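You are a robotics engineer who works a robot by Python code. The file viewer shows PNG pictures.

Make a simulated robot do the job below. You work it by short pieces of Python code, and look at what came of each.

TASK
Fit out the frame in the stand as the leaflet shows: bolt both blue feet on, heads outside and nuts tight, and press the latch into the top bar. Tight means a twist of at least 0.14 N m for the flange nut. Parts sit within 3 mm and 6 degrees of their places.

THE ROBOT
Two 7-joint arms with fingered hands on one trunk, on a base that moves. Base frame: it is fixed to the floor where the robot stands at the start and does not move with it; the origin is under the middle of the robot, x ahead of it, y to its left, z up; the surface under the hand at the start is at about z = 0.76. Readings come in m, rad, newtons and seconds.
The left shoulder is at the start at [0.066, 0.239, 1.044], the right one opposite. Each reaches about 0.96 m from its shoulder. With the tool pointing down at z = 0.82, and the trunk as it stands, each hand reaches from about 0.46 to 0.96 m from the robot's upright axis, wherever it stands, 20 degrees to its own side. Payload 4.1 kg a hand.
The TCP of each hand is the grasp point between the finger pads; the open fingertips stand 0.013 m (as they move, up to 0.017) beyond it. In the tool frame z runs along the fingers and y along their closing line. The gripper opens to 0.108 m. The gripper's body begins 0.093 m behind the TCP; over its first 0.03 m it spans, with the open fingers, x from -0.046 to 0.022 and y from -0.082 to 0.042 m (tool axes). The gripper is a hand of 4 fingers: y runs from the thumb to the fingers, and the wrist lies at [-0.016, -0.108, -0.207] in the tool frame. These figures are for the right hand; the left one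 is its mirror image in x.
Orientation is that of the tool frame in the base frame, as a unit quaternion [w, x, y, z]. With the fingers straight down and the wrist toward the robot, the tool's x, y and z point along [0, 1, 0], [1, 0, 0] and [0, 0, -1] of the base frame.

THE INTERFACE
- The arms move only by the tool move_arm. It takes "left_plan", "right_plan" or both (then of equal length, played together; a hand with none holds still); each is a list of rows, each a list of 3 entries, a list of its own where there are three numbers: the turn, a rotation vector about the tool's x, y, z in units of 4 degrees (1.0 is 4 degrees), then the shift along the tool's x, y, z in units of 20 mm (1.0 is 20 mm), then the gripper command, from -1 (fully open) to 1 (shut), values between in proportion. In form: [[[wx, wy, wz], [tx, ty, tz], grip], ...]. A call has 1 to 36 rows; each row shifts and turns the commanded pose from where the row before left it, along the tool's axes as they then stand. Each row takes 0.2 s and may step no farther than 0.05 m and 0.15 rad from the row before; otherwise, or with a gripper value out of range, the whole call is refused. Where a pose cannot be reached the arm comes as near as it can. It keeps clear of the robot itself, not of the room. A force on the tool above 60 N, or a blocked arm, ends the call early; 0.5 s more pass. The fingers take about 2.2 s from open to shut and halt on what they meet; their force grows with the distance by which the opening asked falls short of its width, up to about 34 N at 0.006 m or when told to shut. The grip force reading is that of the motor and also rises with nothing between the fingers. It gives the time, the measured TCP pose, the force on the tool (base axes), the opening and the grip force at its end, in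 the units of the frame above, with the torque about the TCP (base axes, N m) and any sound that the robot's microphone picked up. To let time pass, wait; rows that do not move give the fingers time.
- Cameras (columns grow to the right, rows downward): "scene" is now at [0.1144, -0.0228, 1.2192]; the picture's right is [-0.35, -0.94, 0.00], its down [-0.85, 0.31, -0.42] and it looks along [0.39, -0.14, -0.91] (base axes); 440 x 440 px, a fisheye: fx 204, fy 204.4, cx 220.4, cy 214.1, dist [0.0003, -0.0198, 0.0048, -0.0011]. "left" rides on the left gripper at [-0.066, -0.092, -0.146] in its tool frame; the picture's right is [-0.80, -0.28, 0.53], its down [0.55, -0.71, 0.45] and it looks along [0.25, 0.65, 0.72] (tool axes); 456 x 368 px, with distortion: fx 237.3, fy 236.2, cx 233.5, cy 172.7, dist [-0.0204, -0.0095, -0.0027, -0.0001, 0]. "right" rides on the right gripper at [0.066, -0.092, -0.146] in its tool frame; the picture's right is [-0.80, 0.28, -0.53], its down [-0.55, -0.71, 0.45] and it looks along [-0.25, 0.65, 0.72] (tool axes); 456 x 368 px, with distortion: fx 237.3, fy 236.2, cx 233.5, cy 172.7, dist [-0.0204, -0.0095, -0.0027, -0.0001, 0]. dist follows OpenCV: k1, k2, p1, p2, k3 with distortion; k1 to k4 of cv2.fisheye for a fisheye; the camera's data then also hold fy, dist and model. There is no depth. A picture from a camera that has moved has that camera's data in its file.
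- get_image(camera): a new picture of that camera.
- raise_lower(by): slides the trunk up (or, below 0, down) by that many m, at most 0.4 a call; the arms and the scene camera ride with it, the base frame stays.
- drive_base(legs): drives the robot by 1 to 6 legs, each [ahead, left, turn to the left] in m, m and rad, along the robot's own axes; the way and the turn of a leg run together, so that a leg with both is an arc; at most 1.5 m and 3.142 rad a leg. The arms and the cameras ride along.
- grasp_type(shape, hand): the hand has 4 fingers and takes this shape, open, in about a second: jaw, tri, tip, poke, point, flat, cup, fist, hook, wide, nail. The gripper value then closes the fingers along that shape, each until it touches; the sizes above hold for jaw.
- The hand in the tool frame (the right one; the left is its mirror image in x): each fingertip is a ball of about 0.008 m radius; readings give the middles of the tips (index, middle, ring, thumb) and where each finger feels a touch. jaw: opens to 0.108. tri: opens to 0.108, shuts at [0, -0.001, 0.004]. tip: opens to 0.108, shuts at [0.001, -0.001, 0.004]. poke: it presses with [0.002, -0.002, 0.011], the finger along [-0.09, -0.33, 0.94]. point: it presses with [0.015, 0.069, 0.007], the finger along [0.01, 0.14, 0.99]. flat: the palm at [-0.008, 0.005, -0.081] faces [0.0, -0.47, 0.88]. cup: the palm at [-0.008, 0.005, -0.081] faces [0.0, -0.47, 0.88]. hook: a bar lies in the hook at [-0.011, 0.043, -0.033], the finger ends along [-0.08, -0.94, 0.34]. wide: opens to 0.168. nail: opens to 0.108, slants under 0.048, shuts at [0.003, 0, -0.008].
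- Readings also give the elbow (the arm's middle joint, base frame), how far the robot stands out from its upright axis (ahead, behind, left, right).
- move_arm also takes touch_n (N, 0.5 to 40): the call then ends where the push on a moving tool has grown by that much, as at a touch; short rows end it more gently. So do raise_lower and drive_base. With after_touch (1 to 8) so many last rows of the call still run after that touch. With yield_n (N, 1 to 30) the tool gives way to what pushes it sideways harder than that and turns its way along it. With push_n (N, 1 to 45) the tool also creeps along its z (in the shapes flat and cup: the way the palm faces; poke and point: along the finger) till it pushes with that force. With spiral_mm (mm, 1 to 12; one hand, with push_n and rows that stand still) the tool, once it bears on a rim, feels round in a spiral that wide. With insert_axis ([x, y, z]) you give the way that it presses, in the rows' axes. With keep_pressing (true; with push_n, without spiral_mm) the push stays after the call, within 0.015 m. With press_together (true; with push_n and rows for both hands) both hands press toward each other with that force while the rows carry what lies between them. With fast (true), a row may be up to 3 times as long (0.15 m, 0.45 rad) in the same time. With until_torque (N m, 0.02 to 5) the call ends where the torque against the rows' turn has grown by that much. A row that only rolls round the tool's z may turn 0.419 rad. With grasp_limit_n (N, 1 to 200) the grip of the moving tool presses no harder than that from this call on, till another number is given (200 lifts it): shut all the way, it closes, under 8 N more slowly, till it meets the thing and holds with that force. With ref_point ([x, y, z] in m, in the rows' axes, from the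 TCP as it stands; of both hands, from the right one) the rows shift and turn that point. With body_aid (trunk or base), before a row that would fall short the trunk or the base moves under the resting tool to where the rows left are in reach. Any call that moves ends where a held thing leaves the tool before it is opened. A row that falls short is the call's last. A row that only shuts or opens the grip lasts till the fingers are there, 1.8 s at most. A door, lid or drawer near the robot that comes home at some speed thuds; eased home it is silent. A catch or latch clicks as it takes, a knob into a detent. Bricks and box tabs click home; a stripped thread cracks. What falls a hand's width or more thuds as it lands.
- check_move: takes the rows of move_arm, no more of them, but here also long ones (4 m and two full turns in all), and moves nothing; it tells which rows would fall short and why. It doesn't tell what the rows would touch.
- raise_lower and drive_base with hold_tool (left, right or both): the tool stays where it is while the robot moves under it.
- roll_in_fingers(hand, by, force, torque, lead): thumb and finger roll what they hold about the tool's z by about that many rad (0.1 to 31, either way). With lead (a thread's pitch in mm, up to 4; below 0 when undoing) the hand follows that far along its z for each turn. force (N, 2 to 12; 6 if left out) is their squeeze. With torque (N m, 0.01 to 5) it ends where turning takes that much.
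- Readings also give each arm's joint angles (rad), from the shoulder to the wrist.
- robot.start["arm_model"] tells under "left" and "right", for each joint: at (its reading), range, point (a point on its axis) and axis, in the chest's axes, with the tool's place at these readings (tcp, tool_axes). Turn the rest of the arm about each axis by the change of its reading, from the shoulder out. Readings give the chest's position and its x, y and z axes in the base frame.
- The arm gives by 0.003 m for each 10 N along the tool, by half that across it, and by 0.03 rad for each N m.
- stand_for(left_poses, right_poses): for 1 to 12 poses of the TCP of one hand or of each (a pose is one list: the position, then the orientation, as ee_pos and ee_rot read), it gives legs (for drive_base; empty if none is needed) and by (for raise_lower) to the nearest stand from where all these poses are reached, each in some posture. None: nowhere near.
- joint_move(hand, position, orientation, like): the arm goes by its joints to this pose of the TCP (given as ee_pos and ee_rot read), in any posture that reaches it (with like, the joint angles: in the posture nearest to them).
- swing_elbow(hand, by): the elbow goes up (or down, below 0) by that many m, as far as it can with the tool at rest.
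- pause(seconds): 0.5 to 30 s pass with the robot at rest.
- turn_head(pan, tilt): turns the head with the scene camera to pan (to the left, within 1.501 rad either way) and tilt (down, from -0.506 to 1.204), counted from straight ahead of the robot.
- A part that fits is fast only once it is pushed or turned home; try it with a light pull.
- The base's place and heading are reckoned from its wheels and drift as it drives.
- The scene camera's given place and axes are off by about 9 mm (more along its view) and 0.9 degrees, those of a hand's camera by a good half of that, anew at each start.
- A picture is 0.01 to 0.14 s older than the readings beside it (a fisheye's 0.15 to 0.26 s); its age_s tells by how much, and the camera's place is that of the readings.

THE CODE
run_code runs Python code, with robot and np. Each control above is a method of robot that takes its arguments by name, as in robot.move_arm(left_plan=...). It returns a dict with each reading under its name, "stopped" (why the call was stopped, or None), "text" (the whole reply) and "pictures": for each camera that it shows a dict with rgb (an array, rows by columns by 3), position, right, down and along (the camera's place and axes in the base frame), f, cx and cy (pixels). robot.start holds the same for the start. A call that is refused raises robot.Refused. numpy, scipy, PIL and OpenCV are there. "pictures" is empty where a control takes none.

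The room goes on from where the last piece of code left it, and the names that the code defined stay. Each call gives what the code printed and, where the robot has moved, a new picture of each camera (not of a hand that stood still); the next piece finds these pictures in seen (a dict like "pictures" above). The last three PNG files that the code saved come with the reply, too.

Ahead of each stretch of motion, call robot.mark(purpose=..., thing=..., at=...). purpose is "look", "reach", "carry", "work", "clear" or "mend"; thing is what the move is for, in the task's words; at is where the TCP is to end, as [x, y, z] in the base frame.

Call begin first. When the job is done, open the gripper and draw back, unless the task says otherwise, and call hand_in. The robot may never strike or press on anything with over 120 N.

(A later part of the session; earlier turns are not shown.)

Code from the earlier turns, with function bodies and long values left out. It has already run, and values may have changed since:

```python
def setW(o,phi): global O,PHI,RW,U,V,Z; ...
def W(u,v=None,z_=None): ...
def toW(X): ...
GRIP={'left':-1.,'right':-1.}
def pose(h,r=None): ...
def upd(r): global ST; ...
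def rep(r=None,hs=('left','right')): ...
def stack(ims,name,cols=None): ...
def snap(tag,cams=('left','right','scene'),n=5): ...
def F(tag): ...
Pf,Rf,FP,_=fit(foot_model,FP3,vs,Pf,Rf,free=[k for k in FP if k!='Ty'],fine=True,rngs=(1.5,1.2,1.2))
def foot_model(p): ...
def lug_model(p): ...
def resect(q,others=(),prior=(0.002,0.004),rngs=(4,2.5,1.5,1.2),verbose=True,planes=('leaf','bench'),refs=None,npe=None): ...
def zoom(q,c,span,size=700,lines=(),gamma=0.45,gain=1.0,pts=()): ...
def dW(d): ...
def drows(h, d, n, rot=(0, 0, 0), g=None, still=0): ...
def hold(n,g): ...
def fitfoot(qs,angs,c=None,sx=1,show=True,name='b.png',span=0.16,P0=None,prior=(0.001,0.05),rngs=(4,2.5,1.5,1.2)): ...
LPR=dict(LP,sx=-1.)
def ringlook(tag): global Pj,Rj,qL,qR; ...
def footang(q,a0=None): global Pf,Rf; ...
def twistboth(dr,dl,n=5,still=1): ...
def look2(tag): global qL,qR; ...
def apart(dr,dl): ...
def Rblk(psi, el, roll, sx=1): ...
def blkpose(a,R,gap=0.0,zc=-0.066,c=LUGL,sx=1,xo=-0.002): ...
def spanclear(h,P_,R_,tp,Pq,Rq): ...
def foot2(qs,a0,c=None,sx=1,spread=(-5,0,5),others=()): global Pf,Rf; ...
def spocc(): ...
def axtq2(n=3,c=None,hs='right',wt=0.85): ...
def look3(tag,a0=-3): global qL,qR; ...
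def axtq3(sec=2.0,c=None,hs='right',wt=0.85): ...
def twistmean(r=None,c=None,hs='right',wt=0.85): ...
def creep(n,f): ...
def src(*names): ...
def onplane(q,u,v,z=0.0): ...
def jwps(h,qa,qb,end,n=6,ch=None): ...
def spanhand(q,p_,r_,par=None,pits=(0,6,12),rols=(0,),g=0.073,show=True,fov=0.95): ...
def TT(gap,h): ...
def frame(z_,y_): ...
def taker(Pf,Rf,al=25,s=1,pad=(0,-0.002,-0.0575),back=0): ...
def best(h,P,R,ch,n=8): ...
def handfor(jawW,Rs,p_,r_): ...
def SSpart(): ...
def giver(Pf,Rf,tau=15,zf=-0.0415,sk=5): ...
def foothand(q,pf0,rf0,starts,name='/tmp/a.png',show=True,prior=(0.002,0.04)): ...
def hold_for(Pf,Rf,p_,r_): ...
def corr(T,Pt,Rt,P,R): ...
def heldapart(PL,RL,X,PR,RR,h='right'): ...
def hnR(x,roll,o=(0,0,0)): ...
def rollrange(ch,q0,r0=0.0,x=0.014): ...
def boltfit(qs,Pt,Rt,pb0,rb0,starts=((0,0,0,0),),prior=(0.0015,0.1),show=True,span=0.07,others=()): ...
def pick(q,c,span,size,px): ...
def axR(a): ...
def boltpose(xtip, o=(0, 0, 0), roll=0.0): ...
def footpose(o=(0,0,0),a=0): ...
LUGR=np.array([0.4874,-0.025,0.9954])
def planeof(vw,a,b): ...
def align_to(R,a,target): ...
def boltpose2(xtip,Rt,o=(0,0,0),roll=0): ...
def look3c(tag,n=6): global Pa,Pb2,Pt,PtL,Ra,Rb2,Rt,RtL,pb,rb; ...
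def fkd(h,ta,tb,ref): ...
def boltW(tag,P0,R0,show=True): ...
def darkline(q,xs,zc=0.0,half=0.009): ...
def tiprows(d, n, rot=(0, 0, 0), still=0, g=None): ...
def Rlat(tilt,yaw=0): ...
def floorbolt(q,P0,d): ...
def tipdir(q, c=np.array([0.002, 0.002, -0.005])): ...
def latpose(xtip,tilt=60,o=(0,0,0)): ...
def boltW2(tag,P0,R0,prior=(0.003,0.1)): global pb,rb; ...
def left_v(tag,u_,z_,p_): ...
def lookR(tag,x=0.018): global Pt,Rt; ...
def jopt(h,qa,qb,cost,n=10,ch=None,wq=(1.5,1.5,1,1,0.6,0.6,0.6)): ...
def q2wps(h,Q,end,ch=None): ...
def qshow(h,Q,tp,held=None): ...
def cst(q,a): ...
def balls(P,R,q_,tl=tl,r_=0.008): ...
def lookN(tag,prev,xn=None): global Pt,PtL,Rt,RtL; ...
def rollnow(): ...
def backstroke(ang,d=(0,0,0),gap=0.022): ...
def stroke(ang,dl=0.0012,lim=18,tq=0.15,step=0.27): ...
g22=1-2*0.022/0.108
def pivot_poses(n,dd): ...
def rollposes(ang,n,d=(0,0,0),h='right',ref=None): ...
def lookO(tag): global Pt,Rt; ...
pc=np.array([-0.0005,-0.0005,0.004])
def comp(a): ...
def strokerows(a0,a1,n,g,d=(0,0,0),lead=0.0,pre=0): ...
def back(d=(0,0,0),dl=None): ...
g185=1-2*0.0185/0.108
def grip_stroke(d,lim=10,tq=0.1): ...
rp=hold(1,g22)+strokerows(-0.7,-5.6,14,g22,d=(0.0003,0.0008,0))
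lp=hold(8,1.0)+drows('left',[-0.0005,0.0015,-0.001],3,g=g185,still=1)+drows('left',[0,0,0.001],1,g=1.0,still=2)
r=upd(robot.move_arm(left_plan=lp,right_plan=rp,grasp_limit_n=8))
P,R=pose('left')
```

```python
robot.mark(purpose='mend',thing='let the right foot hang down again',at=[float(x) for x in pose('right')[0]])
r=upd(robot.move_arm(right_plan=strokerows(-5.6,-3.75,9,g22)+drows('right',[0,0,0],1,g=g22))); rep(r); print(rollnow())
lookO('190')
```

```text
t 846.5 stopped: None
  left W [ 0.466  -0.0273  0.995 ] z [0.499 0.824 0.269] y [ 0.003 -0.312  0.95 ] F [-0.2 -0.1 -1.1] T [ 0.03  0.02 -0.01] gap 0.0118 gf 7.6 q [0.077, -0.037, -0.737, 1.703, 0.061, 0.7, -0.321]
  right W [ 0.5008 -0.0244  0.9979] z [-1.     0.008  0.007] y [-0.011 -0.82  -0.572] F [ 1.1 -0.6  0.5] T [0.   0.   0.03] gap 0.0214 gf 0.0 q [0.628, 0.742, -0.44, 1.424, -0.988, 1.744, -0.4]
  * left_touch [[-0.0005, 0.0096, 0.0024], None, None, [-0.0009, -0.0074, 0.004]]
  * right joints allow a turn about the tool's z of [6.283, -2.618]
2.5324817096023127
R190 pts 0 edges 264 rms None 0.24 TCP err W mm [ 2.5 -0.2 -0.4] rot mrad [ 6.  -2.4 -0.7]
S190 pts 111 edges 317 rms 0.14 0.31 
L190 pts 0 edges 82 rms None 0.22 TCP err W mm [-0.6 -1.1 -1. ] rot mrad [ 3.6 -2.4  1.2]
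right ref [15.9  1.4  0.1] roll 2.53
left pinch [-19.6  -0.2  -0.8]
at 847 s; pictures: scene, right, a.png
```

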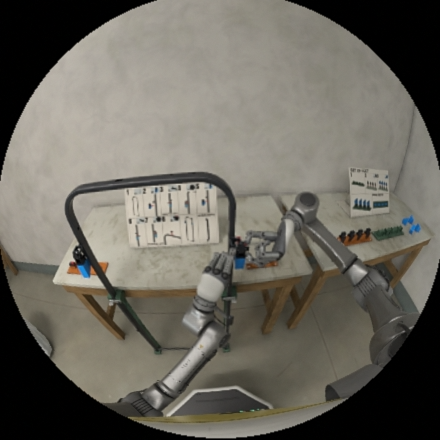

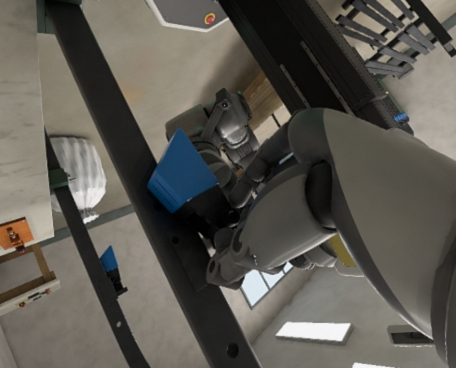

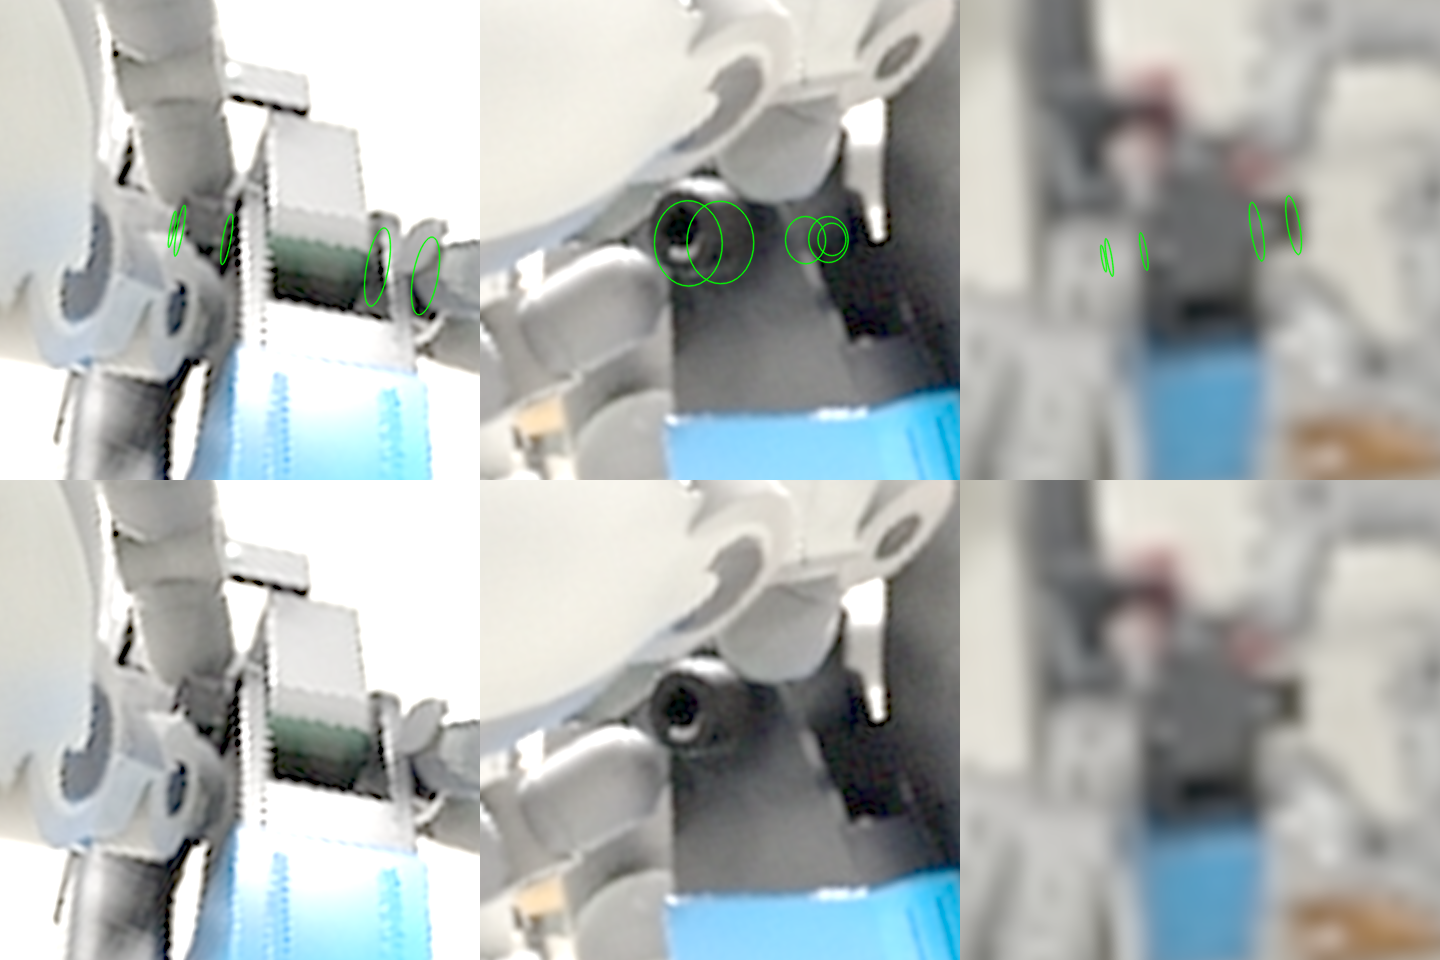

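```python
robot.mark(purpose='work',thing='screw the right bolt finger-tight',at=[float(x) for x in pose('right')[0]])
r=upd(robot.move_arm(left_plan=hold(2,1.0),right_plan=drows('right',[-0.0005,-0.0005,0.001],1)+hold(1,1.0),grasp_limit_n=14)); GRIP['right']=1.0
print('grip',r['right_finger_gap'],r['right_grip_force'],r.get('right_touch'),r.get('left_touch'),r['left_grip_force'])
t=r.get('right_touch')
if t and t[0] and t[3]:
    r=upd(robot.move_arm(right_plan=strokerows(-3.75,-0.7,15,1.0,lead=0.0005),until_torque=0.08)); rep(r); print(rollnow())
snap('191',n=3)
for c_ in 'RL': resect(F(c_+'191'))
stack([zoom(F('L191'),W(LUGR),0.07,size=600,gain=1.8),zoom(F('R191'),W(LUGR+[0.012,0,0]),0.07,size=600,gain=1.6)],'/tmp/a.png',2)
```

```text
grip 0.012 8.3 [[0.0057, 0.0102, 0.0], None, None, [0.002, -0.006, -0.0092]] [[-0.0015, 0.0074, 0.0033], None, None, [-0.0004, -0.0062, 0.003]] 14.3
t 851.7 stopped: None
  left W [ 0.4656 -0.0277  0.9949] z [0.501 0.822 0.271] y [ 0.002 -0.314  0.949] F [-2.5 -2.4 -2.4] T [-0.01  0.01 -0.01] gap 0.0112 gf 14.3 q [0.077, -0.035, -0.737, 1.705, 0.061, 0.698, -0.319]
  right W [ 0.5037 -0.0249  0.9925] z [-1.     0.013  0.01 ] y [0.016 0.767 0.641] F [5.1 2.6 0.3] T [-0.02  0.08  0.01] gap 0.0081 gf 14.0 q [0.168, 0.798, -0.62, 1.909, 0.171, 0.531, 1.606]
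  * left_touch [[-0.0003, 0.0078, 0.0026], None, None, [0.0004, -0.0053, 0.0026]]
  * right_touch [[0.0038, 0.0076, -0.0012], None, None, [0.0044, -0.0052, -0.0035]]
  * right joints allow a turn about the tool's z of [3.665, -5.76]
-0.6959706127152687
R191 pts 28 edges 109 rms 0.18 0.23 TCP err W mm [-1.   1.6  0.7] rot mrad [-0.4 -0.3  1.8]
L191 pts 0 edges 75 rms None 0.19 TCP err W mm [-0.5  0.5  1.2] rot mrad [-0.6 -1.3  4.2]
at 852 s; pictures: scene, right, a.png
```

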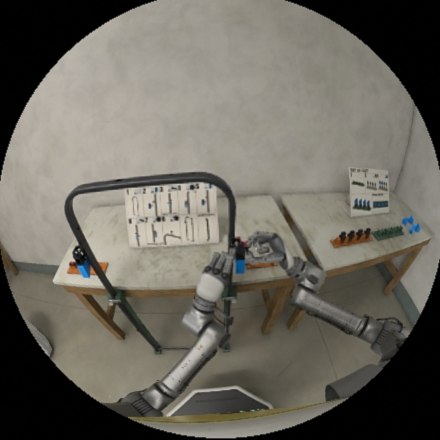

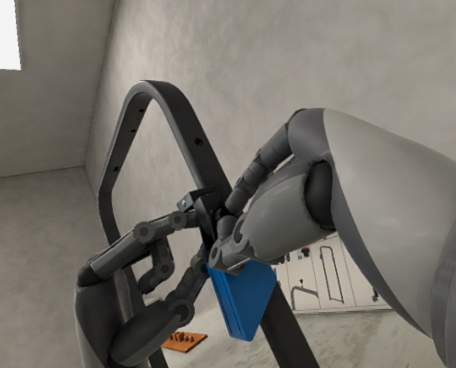

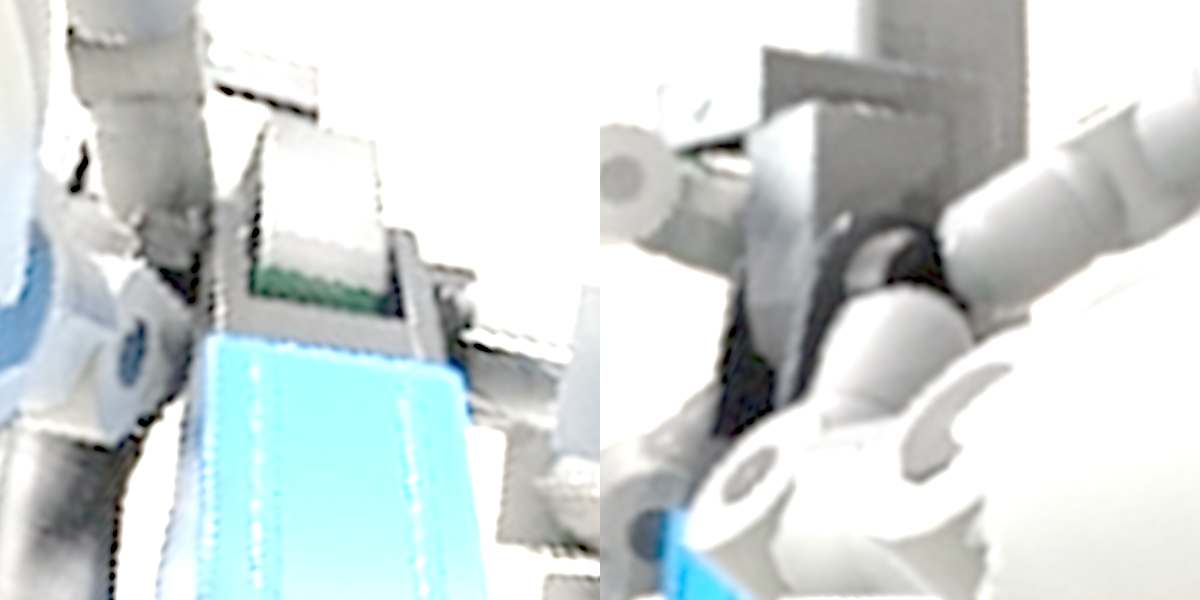

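```python
rp=strokerows(-0.7,-5.6,14,g22,d=(0.004,0.0,0.0005),pre=2)
r=upd(robot.move_arm(right_plan=rp)); GRIP['right']=g22; rep(r)
lookO('192')
def gapfit(tag):
    q=F('L'+tag); ls=(lug_model(LPR)[3],W(LUGR),RW)
    return
stack([zoom(F('L'+t),W(LUGR+[0.0,0,0]),0.06,size=480,gain=1.8) for t in('183','189','192')]+[zoom(F('R'+t),W(LUGR+[0.015,0,0]),0.04,size=480,gain=1.8) for t in('182','189','192')],'/tmp/a.png',3)
```

```text
t 855.6 stopped: None
  left W [ 0.4661 -0.0271  0.9952] z [0.504 0.821 0.268] y [ 0.002 -0.311  0.95 ] F [-0.7  0.3  0.1] T [-0.01  0.02  0.  ] gap 0.0112 gf 14.0 q [0.079, -0.037, -0.735, 1.703, 0.061, 0.696, -0.319]
  right W [ 0.5047 -0.027   0.9963] z [-1.     0.011 -0.001] y [ 0.009  0.778 -0.629] F [-0.5  0.5 -0.1] T [ 0.    0.02 -0.01] gap 0.0236 gf 0.1 q [0.192, 0.698, -0.077, 1.967, -1.667, 1.009, -1.674]
  * left_touch [[-0.0013, 0.0083, 0.0033], None, None, [-0.0012, -0.0065, 0.0033]]
  * right joints allow a turn about the tool's z of [6.283, -0.873]
R192 pts 260 edges 298 rms 0.1 0.3 TCP err W mm [-0.  -0.1 -0.6] rot mrad [-0.   1.9 -2.4]
S192 pts 110 edges 305 rms 0.16 0.31 
L192 pts 0 edges 78 rms None 0.2 TCP err W mm [-0.6 -0.5 -1.2] rot mrad [ 3.6 -1.9  5.1]
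right ref [17.3 -0.5  1.8] roll 0.68
left pinch [-19.5   0.5  -0.9]
at 856 s; pictures: scene, right, a.png
```

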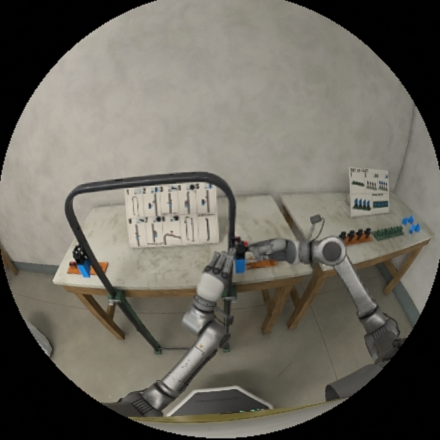

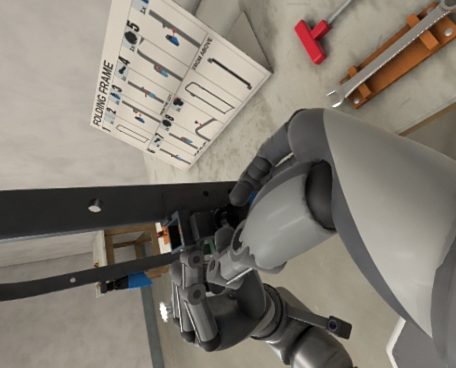

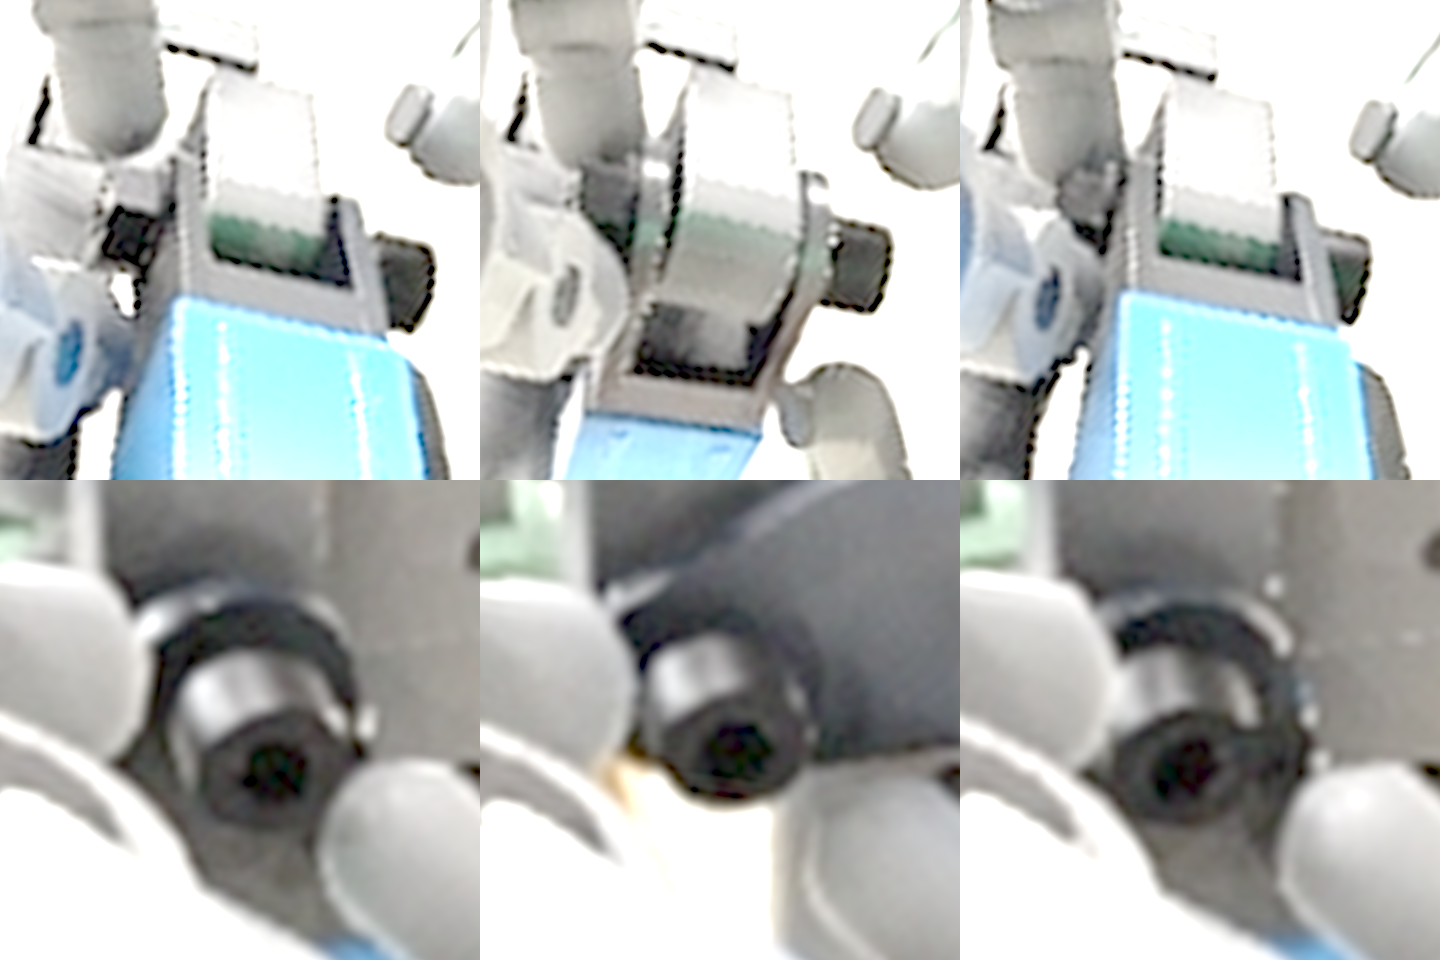

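```python
r=upd(robot.move_arm(right_plan=drows('right',[-0.0028,-0.0005,-0.002],2)+hold(1,1.0),grasp_limit_n=16)); GRIP['right']=1.0
print('grip',r['right_finger_gap'],r['right_grip_force'],r.get('right_touch'),r.get('left_touch'),r['left_grip_force'])
t=r.get('right_touch')
if t and t[0] and t[3]:
    r=upd(robot.move_arm(right_plan=strokerows(-5.6,-0.7,22,1.0,lead=0.0003),until_torque=0.08)); rep(r); print(rollnow())
snap('193',n=3)
for c_ in 'RL': resect(F(c_+'193'))
stack([zoom(F('L193'),W(LUGR),0.07,size=600,gain=1.8),zoom(F('R193'),W(LUGR+[0.012,0,0]),0.07,size=600,gain=1.6)],'/tmp/a.png',2)
```

```text
grip 0.0056 15.7 [[0.0042, 0.0068, -0.0012], None, None, [0.0017, -0.0055, -0.0039]] [[-0.0006, 0.0081, 0.0031], None, None, [-0.0013, -0.0054, 0.0029]] 14.2
t 866.8 stopped: None
  left W [ 0.4658 -0.0276  0.9952] z [0.505 0.82  0.27 ] y [ 0.    -0.312  0.95 ] F [-1.  -1.1 -0.8] T [ 0.07 -0.    0.01] gap 0.0122 gf 14.2 q [0.077, -0.037, -0.737, 1.703, 0.061, 0.7, -0.319]
  right W [ 0.5027 -0.027   0.9933] z [-1.     0.008  0.012] y [0.014 0.763 0.647] F [ 2.4  4.4 -0.7] T [ 0.04  0.01 -0.03] gap 0.0056 gf 16.3 q [0.166, 0.794, -0.614, 1.902, 0.148, 0.543, 1.623]
  * left_touch [[-0.0008, 0.0094, 0.0018], None, None, [0.0001, -0.0061, 0.0036]]
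  * right_touch [[0.0017, 0.0075, -0.0012], None, None, [0.0024, -0.005, -0.0033]]
  * right joints allow a turn about the tool's z of [3.665, -5.76]
-0.7032556632802924
R193 pts 30 edges 108 rms 0.17 0.25 TCP err W mm [0.6 2.3 0.8] rot mrad [-0.3 -0.8  2.7]
L193 pts 0 edges 73 rms None 0.18 TCP err W mm [-0.4  0.8 -0.1] rot mrad [ 2.1 -0.6  8.6]
at 867 s; pictures: scene, right, a.png
```

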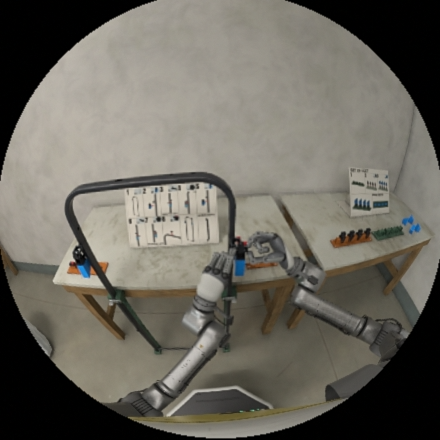

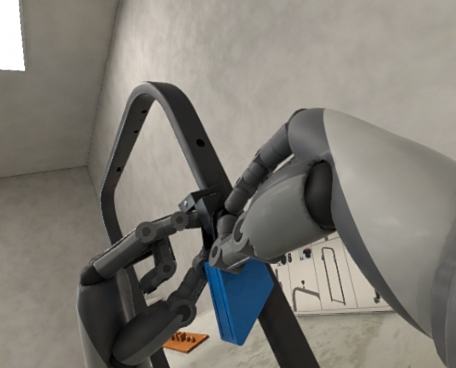

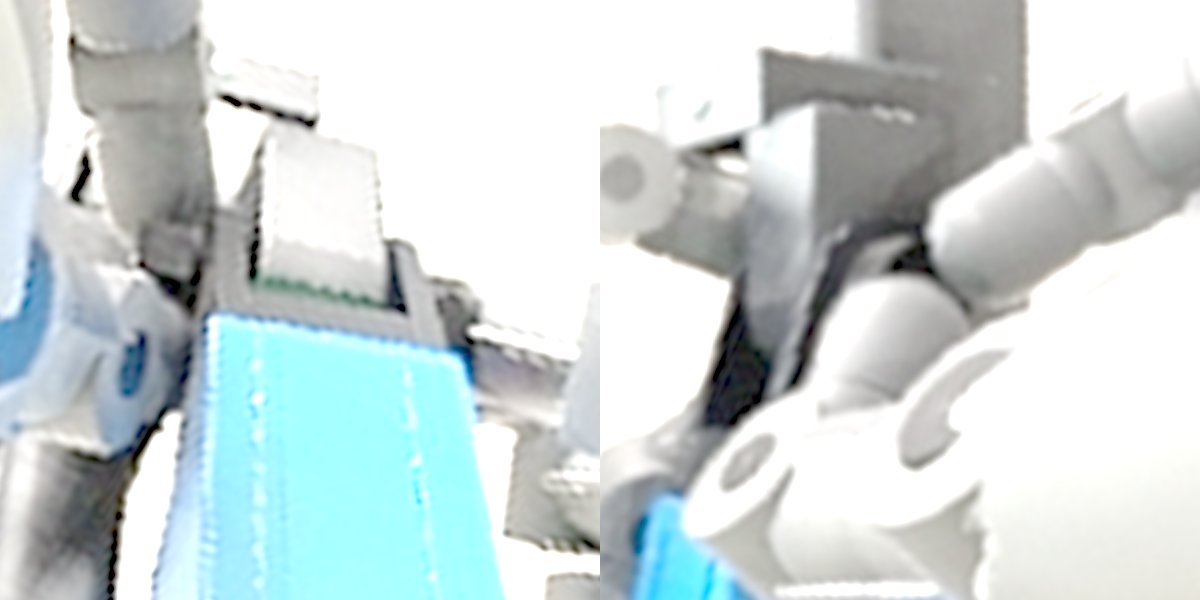

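```python
r=upd(robot.move_arm(right_plan=drows('right',[0.004,0.001,0.0],2,g=g22,still=1))); GRIP['right']=g22; rep(r)
lookO('194')
stack([zoom(F('L'+t),W(LUGR+[0.0,0,0]),0.06,size=480,gain=1.8) for t in('189','192','194')]+[zoom(F('R'+t),W(LUGR+[0.015,0,0]),0.04,size=480,gain=1.8) for t in('179','194')]+[zoom(F('S194'),W(LUGR),0.08,size=480,gain=1.2)],'/tmp/a.png',3)
```

```text
t 867.9 stopped: None
  left W [ 0.4659 -0.0273  0.9952] z [0.501 0.823 0.268] y [ 0.002 -0.312  0.95 ] F [-1.5 -0.3 -1. ] T [-0.   -0.01  0.03] gap 0.0122 gf 14.0 q [0.079, -0.037, -0.737, 1.702, 0.061, 0.698, -0.319]
  right W [ 0.5062 -0.0266  0.9929] z [-1.     0.007  0.01 ] y [0.012 0.763 0.646] F [-0.8 -0.9  0. ] T [-0.01  0.02  0.03] gap 0.0209 gf 0.0 q [0.166, 0.799, -0.613, 1.899, 0.15, 0.55, 1.625]
  * left_touch [[-0.001, 0.0082, 0.0025], None, None, [-0.001, -0.007, 0.0032]]
  * right joints allow a turn about the tool's z of [3.665, -5.76]
R194 pts 29 edges 115 rms 0.2 0.24 TCP err W mm [-0.3  1.9  1.6] rot mrad [ 1.4 -1.   0.5]
S194 pts 125 edges 314 rms 0.17 0.3 
L194 pts 0 edges 76 rms None 0.21 TCP err W mm [-0.3  0.5  0.3] rot mrad [2.5 0.3 4. ]
right ref [18.5 -0.8  1. ] roll -0.7
left pinch [-19.4   1.4   0.6]
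at 868 s; pictures: scene, right, a.png
```

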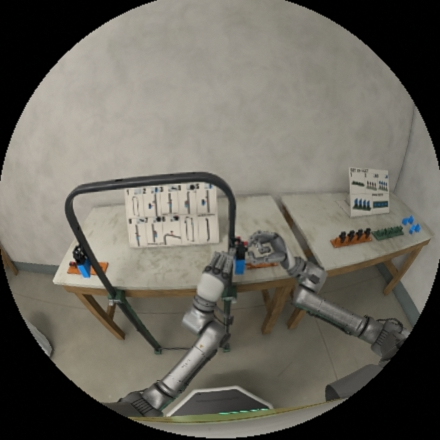

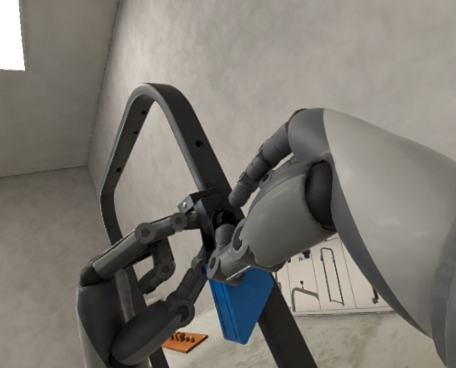

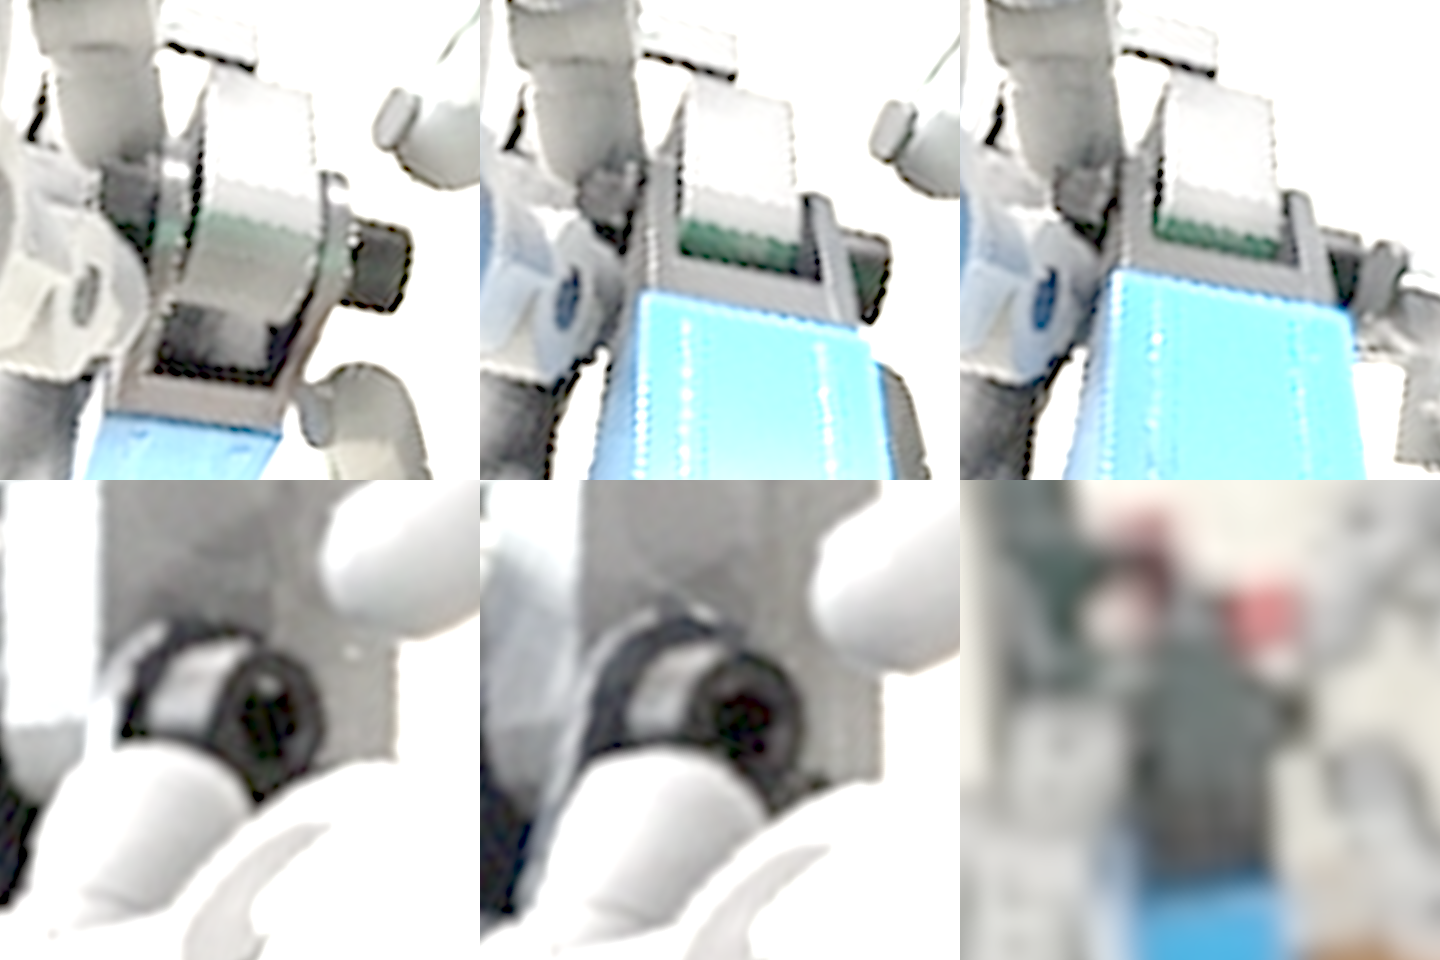

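```python
r=upd(robot.move_arm(right_plan=strokerows(-0.7,-3.4,8,g22)))
r=upd(robot.move_arm(right_plan=drows('right',[-0.0042,0,0],2,g=g22)+hold(1,1.0),grasp_limit_n=22)); GRIP['right']=1.0
print('grip',r['right_finger_gap'],r['right_grip_force'],r.get('right_touch'),r.get('left_touch'),r['left_grip_force'])
t=r.get('right_touch')
if t and t[0] and t[3]:
    for a0,a1 in((-3.4,-2.5),(-2.5,-1.6),(-1.6,-0.7)):
        r=upd(robot.move_arm(right_plan=strokerows(a0,a1,5,1.0),until_torque=0.1))
        print(r['stopped'],round(rollnow(),2),'T right',(RW.T@r['right_torque']).round(2),'T left',(RW.T@r['left_torque']).round(2),r['right_grip_force'],r.get('right_touch'),r['left_finger_gap'],r.get('left_touch'))
        if r['stopped']: break
snap('195',n=3)
for c_ in 'RL': resect(F(c_+'195'))
stack([zoom(F('L195'),W(LUGR),0.07,size=600,gain=1.8),zoom(F('R195'),W(LUGR+[0.012,0,0]),0.07,size=600,gain=1.6)],'/tmp/a.png',2)
```

```text
grip 0.0113 22.3 [[0.0045, 0.0127, 0.002], None, None, [0.0051, -0.01, 0.0001]] [[-0.001, 0.0064, 0.0033], None, None, [-0.0008, -0.0082, 0.0051]] 14.4
None -2.51 T right [0.01 0.06 0.02] T left [-0.02 -0.01  0.02] 21.4 [[0.0066, 0.0134, 0.0013], None, None, [0.0058, -0.0097, 0.0008]] 0.0115 [[-0.0007, 0.0079, 0.0031], None, None, [0.0002, -0.0075, 0.0044]]
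None -1.61 T right [ 0.03  0.08 -0.01] T left [-0.03 -0.04  0.  ] 21.5 [[0.0058, 0.0128, 0.0023], None, None, [0.0062, -0.0105, 0.0006]] 0.0122 [[-0.0019, 0.008, 0.0031], None, None, [0.0003, -0.0074, 0.0044]]
None -0.7 T right [ 0.04  0.09 -0.07] T left [-0.06 -0.04 -0.03] 19.4 [[0.0059, 0.0082, 0.0009], None, None, [0.0055, -0.0038, -0.0044]] 0.0114 [[-0.0022, 0.0072, 0.0026], None, None, [-0.0005, -0.0066, 0.0042]]
R195 pts 28 edges 109 rms 0.18 0.22 TCP err W mm [-0.1  2.3  0.6] rot mrad [0.8 0.1 1.5]
L195 pts 0 edges 74 rms None 0.18 TCP err W mm [-0.5  0.3  1.2] rot mrad [-0.3 -0.7  3.4]
at 877 s; pictures: scene, right, a.png
```

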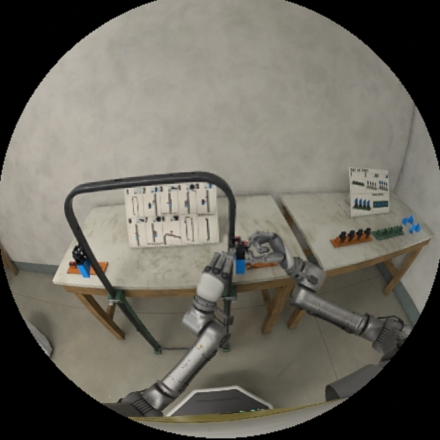

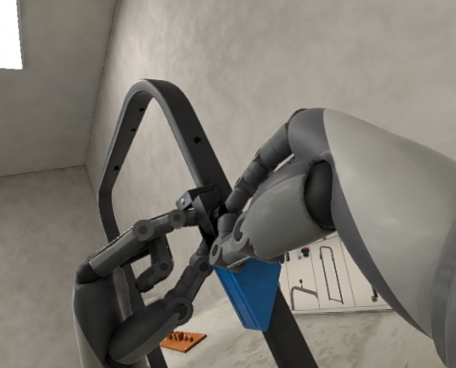

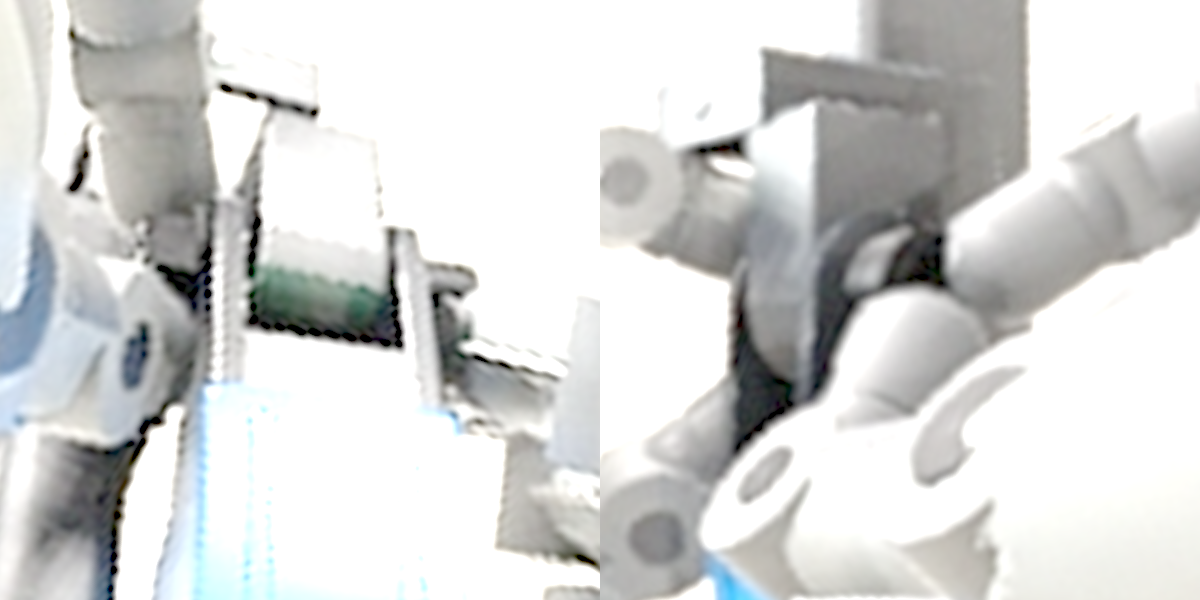

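```python
for t in('190','192','194','195'):
    print(t); Pf,Rf=fitfoot([F('R'+t),F('L'+t)],(-20,-10,0,10,20),LUGR,-1,show=(t=='195'),prior=(0.001,0.08))
```

```text
190
-20 score 77.7 rel to lug mm [ 0.63  1.62 -1.13] rot deg [-21.58   2.37   2.89]
-10 score 76.9 rel to lug mm [1.03 2.31 0.67] rot deg [-12.09   1.19   2.48]
0 score 107.7 rel to lug mm [ 0.79 -0.75  1.4 ] rot deg [ 0.93  2.05 -0.14]
10 score 140.3 rel to lug mm [ 1.53  2.25 -0.13] rot deg [4.96 1.15 0.58]
20 score 85.4 rel to lug mm [ 0.98 -0.85 -0.09] rot deg [16.53  2.51  2.82]
192
-20 score 78.2 rel to lug mm [ 0.08 -0.99 -2.28] rot deg [-20.18   1.44   1.28]
-10 score 76.2 rel to lug mm [ 0.42  0.31 -2.05] rot deg [-13.93   0.4    0.38]
0 score 97.6 rel to lug mm [ 0.18  0.56 -3.6 ] rot deg [-7.37  1.65  0.2 ]
10 score 65.0 rel to lug mm [ 0.41  0.19 -3.91] rot deg [4.57 2.7  2.32]
20 score 58.8 rel to lug mm [ 0.12 -0.26 -1.34] rot deg [11.38  3.94  2.51]
194
-20 score 108.4 rel to lug mm [ 0.34  1.06 -0.48] rot deg [-21.08   1.12   0.48]
-10 score 113.9 rel to lug mm [ 0.38  0.67 -1.42] rot deg [-11.36   0.68   0.79]
0 score 89.6 rel to lug mm [-0.42  0.67 -3.2 ] rot deg [-1.28 -0.89  0.  ]
10 score 70.5 rel to lug mm [ 0.27 -0.05 -0.93] rot deg [10.68 -0.47  3.53]
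20 score 59.4 rel to lug mm [-0.17  0.56 -1.15] rot deg [23.37  1.24  0.58]
195
-20 score 115.7 rel to lug mm [ 0.67 -0.54  0.03] rot deg [-19.77   0.74  -0.96]
-10 score 98.5 rel to lug mm [ 0.19  0.26 -0.23] rot deg [-10.74  -0.69  -1.33]
0 score 145.7 rel to lug mm [ 0.53  0.06 -0.74] rot deg [ 1.23 -0.75 -4.98]
10 score 84.4 rel to lug mm [-0.03  0.17  0.29] rot deg [11.27  1.06  4.22]
20 score 71.9 rel to lug mm [ 0.25 -0.28 -1.45] rot deg [22.71 -0.02  2.95]
at 877 s; pictures: b.png
```

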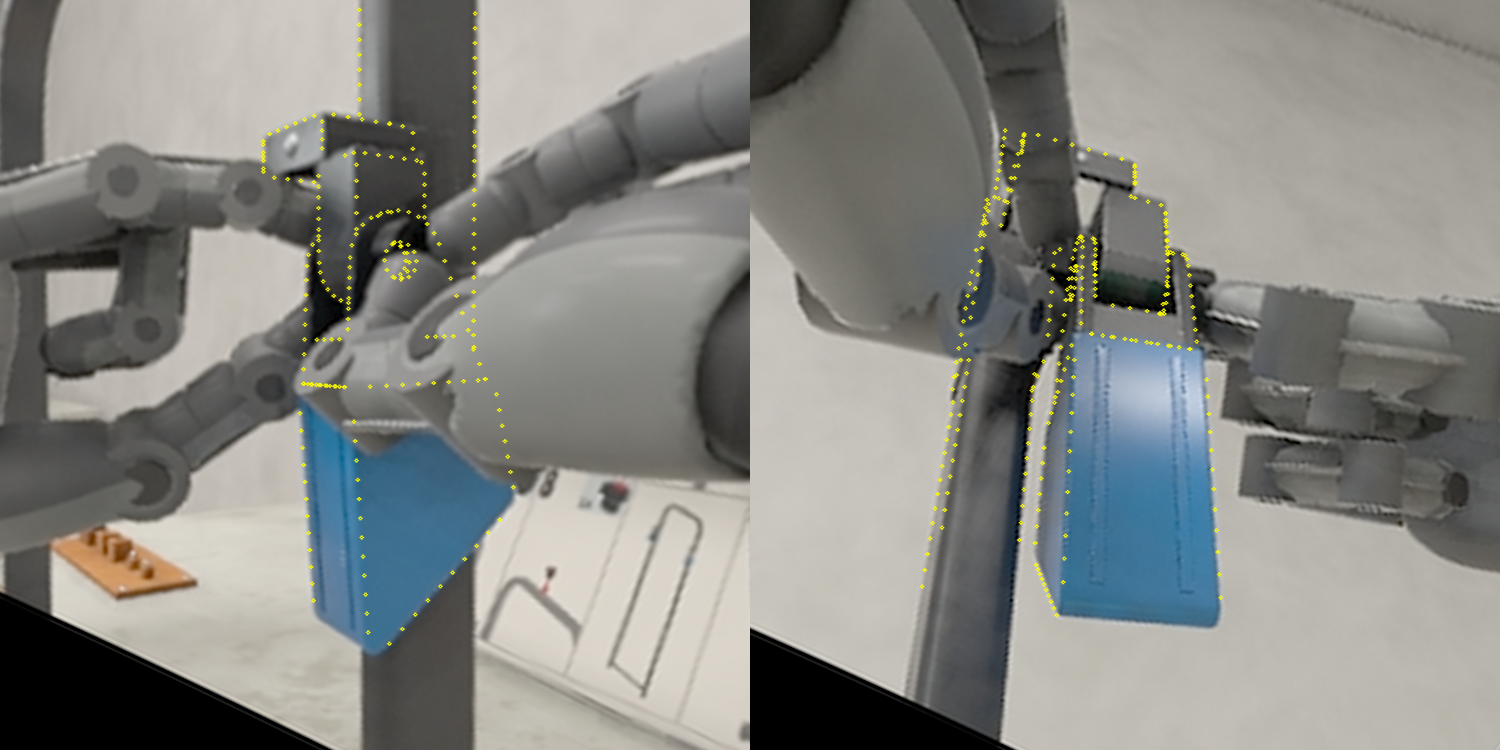

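```python
robot.mark(purpose='clear',thing='head of the right bolt',at=[float(x) for x in pose('right')[0]+dW([0.035,0,0])])
r=upd(robot.move_arm(right_plan=drows('right',[0.004,0.0,0.0],2,g=g22)+drows('right',[0.031,0,0],3,g=g22))); GRIP['right']=g22; rep(r)
snap('196',n=5)
for c_ in 'RSL': resect(F(c_+'196'))
Pf,Rf=fitfoot([F('R196'),F('L196')],(-5,0,5),LUGR,-1,show=False,prior=(0.001,0.08))
stack([zoom(F('L'+t),W(LUGR+[0.0,0,0]),0.06,size=480,gain=1.8) for t in('189','192','196')]+[zoom(F('R'+t),W(LUGR+[0.015,0,0]),0.04,size=480,gain=1.8) for t in('194','196')]+[zoom(F('S196'),W(LUGR),0.08,size=480,gain=1.2)],'/tmp/a.png',3)
```

```text
t 878.3 stopped: None
  left W [ 0.466  -0.0273  0.9953] z [0.501 0.823 0.268] y [ 0.002 -0.312  0.95 ] F [0.3 0.6 0. ] T [ 0.   -0.03  0.04] gap 0.0118 gf 13.7 q [0.079, -0.037, -0.735, 1.705, 0.061, 0.695, -0.319]
  right W [ 0.5369 -0.0259  0.9936] z [-1.     0.009  0.004] y [0.01  0.762 0.648] F [-0.4  0.1  0.7] T [-0.02 -0.04 -0.03] gap 0.0216 gf 0.0 q [0.164, 0.887, -0.623, 1.892, 0.246, 0.611, 1.583]
  * left_touch [[-0.0014, 0.0078, 0.0024], None, None, [-0.0016, -0.0073, 0.0027]]
  * right joints allow a turn about the tool's z of [1.571, -5.76]
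R196 pts 43 edges 138 rms 0.18 0.23 TCP err W mm [0.1 2.1 0.1] rot mrad [ 0.5  1.4 -1. ]
S196 pts 107 edges 317 rms 0.18 0.3 
L196 pts 0 edges 77 rms None 0.22 TCP err W mm [-0.6 -0.1  0. ] rot mrad [ 1.7 -0.4  1.7]
-5 score 159.1 rel to lug mm [ 0.65  1.14 -1.7 ] rot deg [-5.3   1.86 -3.62]
0 score 160.8 rel to lug mm [ 0.59  0.74 -1.11] rot deg [-3.36  1.31 -3.66]
5 score 127.6 rel to lug mm [ 1.17 -0.25 -0.14] rot deg [ 3.29  1.46 -1.07]
at 879 s; pictures: scene, right, a.png
```

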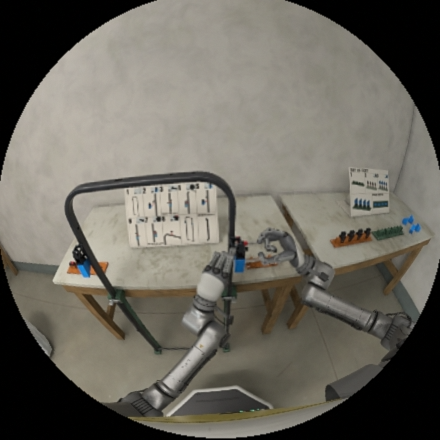

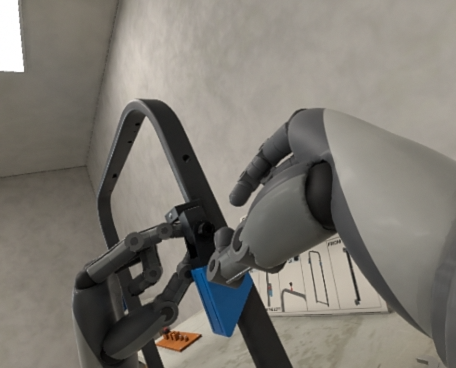

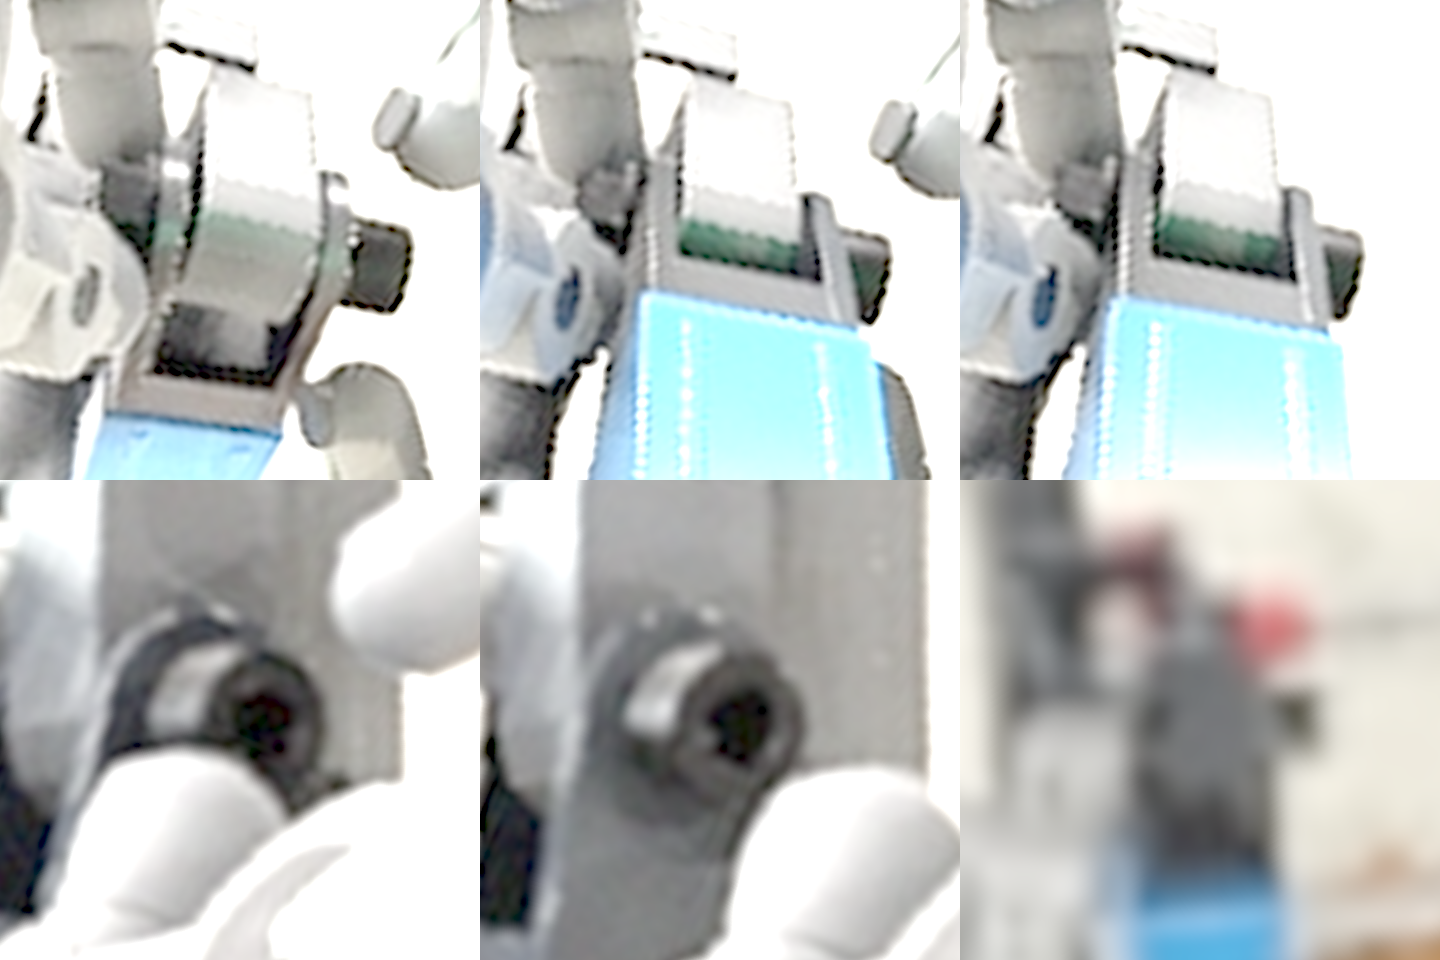

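```python
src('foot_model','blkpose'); print(FP, (RW.T@Rblk).round(2))
X,T_,lab,sol=foot_model(FP); print(sol)
```

```text
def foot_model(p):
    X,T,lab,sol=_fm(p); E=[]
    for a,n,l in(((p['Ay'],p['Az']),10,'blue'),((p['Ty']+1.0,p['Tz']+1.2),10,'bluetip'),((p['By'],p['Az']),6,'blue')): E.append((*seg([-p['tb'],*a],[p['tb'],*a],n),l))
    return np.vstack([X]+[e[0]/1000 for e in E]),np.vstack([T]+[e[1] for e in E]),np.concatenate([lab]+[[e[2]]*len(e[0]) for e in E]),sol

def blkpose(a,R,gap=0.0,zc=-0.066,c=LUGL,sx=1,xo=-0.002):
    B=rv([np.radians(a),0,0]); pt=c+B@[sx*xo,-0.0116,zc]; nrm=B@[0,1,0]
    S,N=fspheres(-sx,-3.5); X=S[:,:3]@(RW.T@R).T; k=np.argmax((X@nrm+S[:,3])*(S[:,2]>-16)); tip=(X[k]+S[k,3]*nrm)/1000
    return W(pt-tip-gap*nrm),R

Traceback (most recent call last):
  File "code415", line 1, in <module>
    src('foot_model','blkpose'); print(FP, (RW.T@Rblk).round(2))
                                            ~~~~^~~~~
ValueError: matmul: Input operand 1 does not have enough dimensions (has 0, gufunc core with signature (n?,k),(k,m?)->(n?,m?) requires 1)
at 879 s; pictures: none, as the robot has not moved
```

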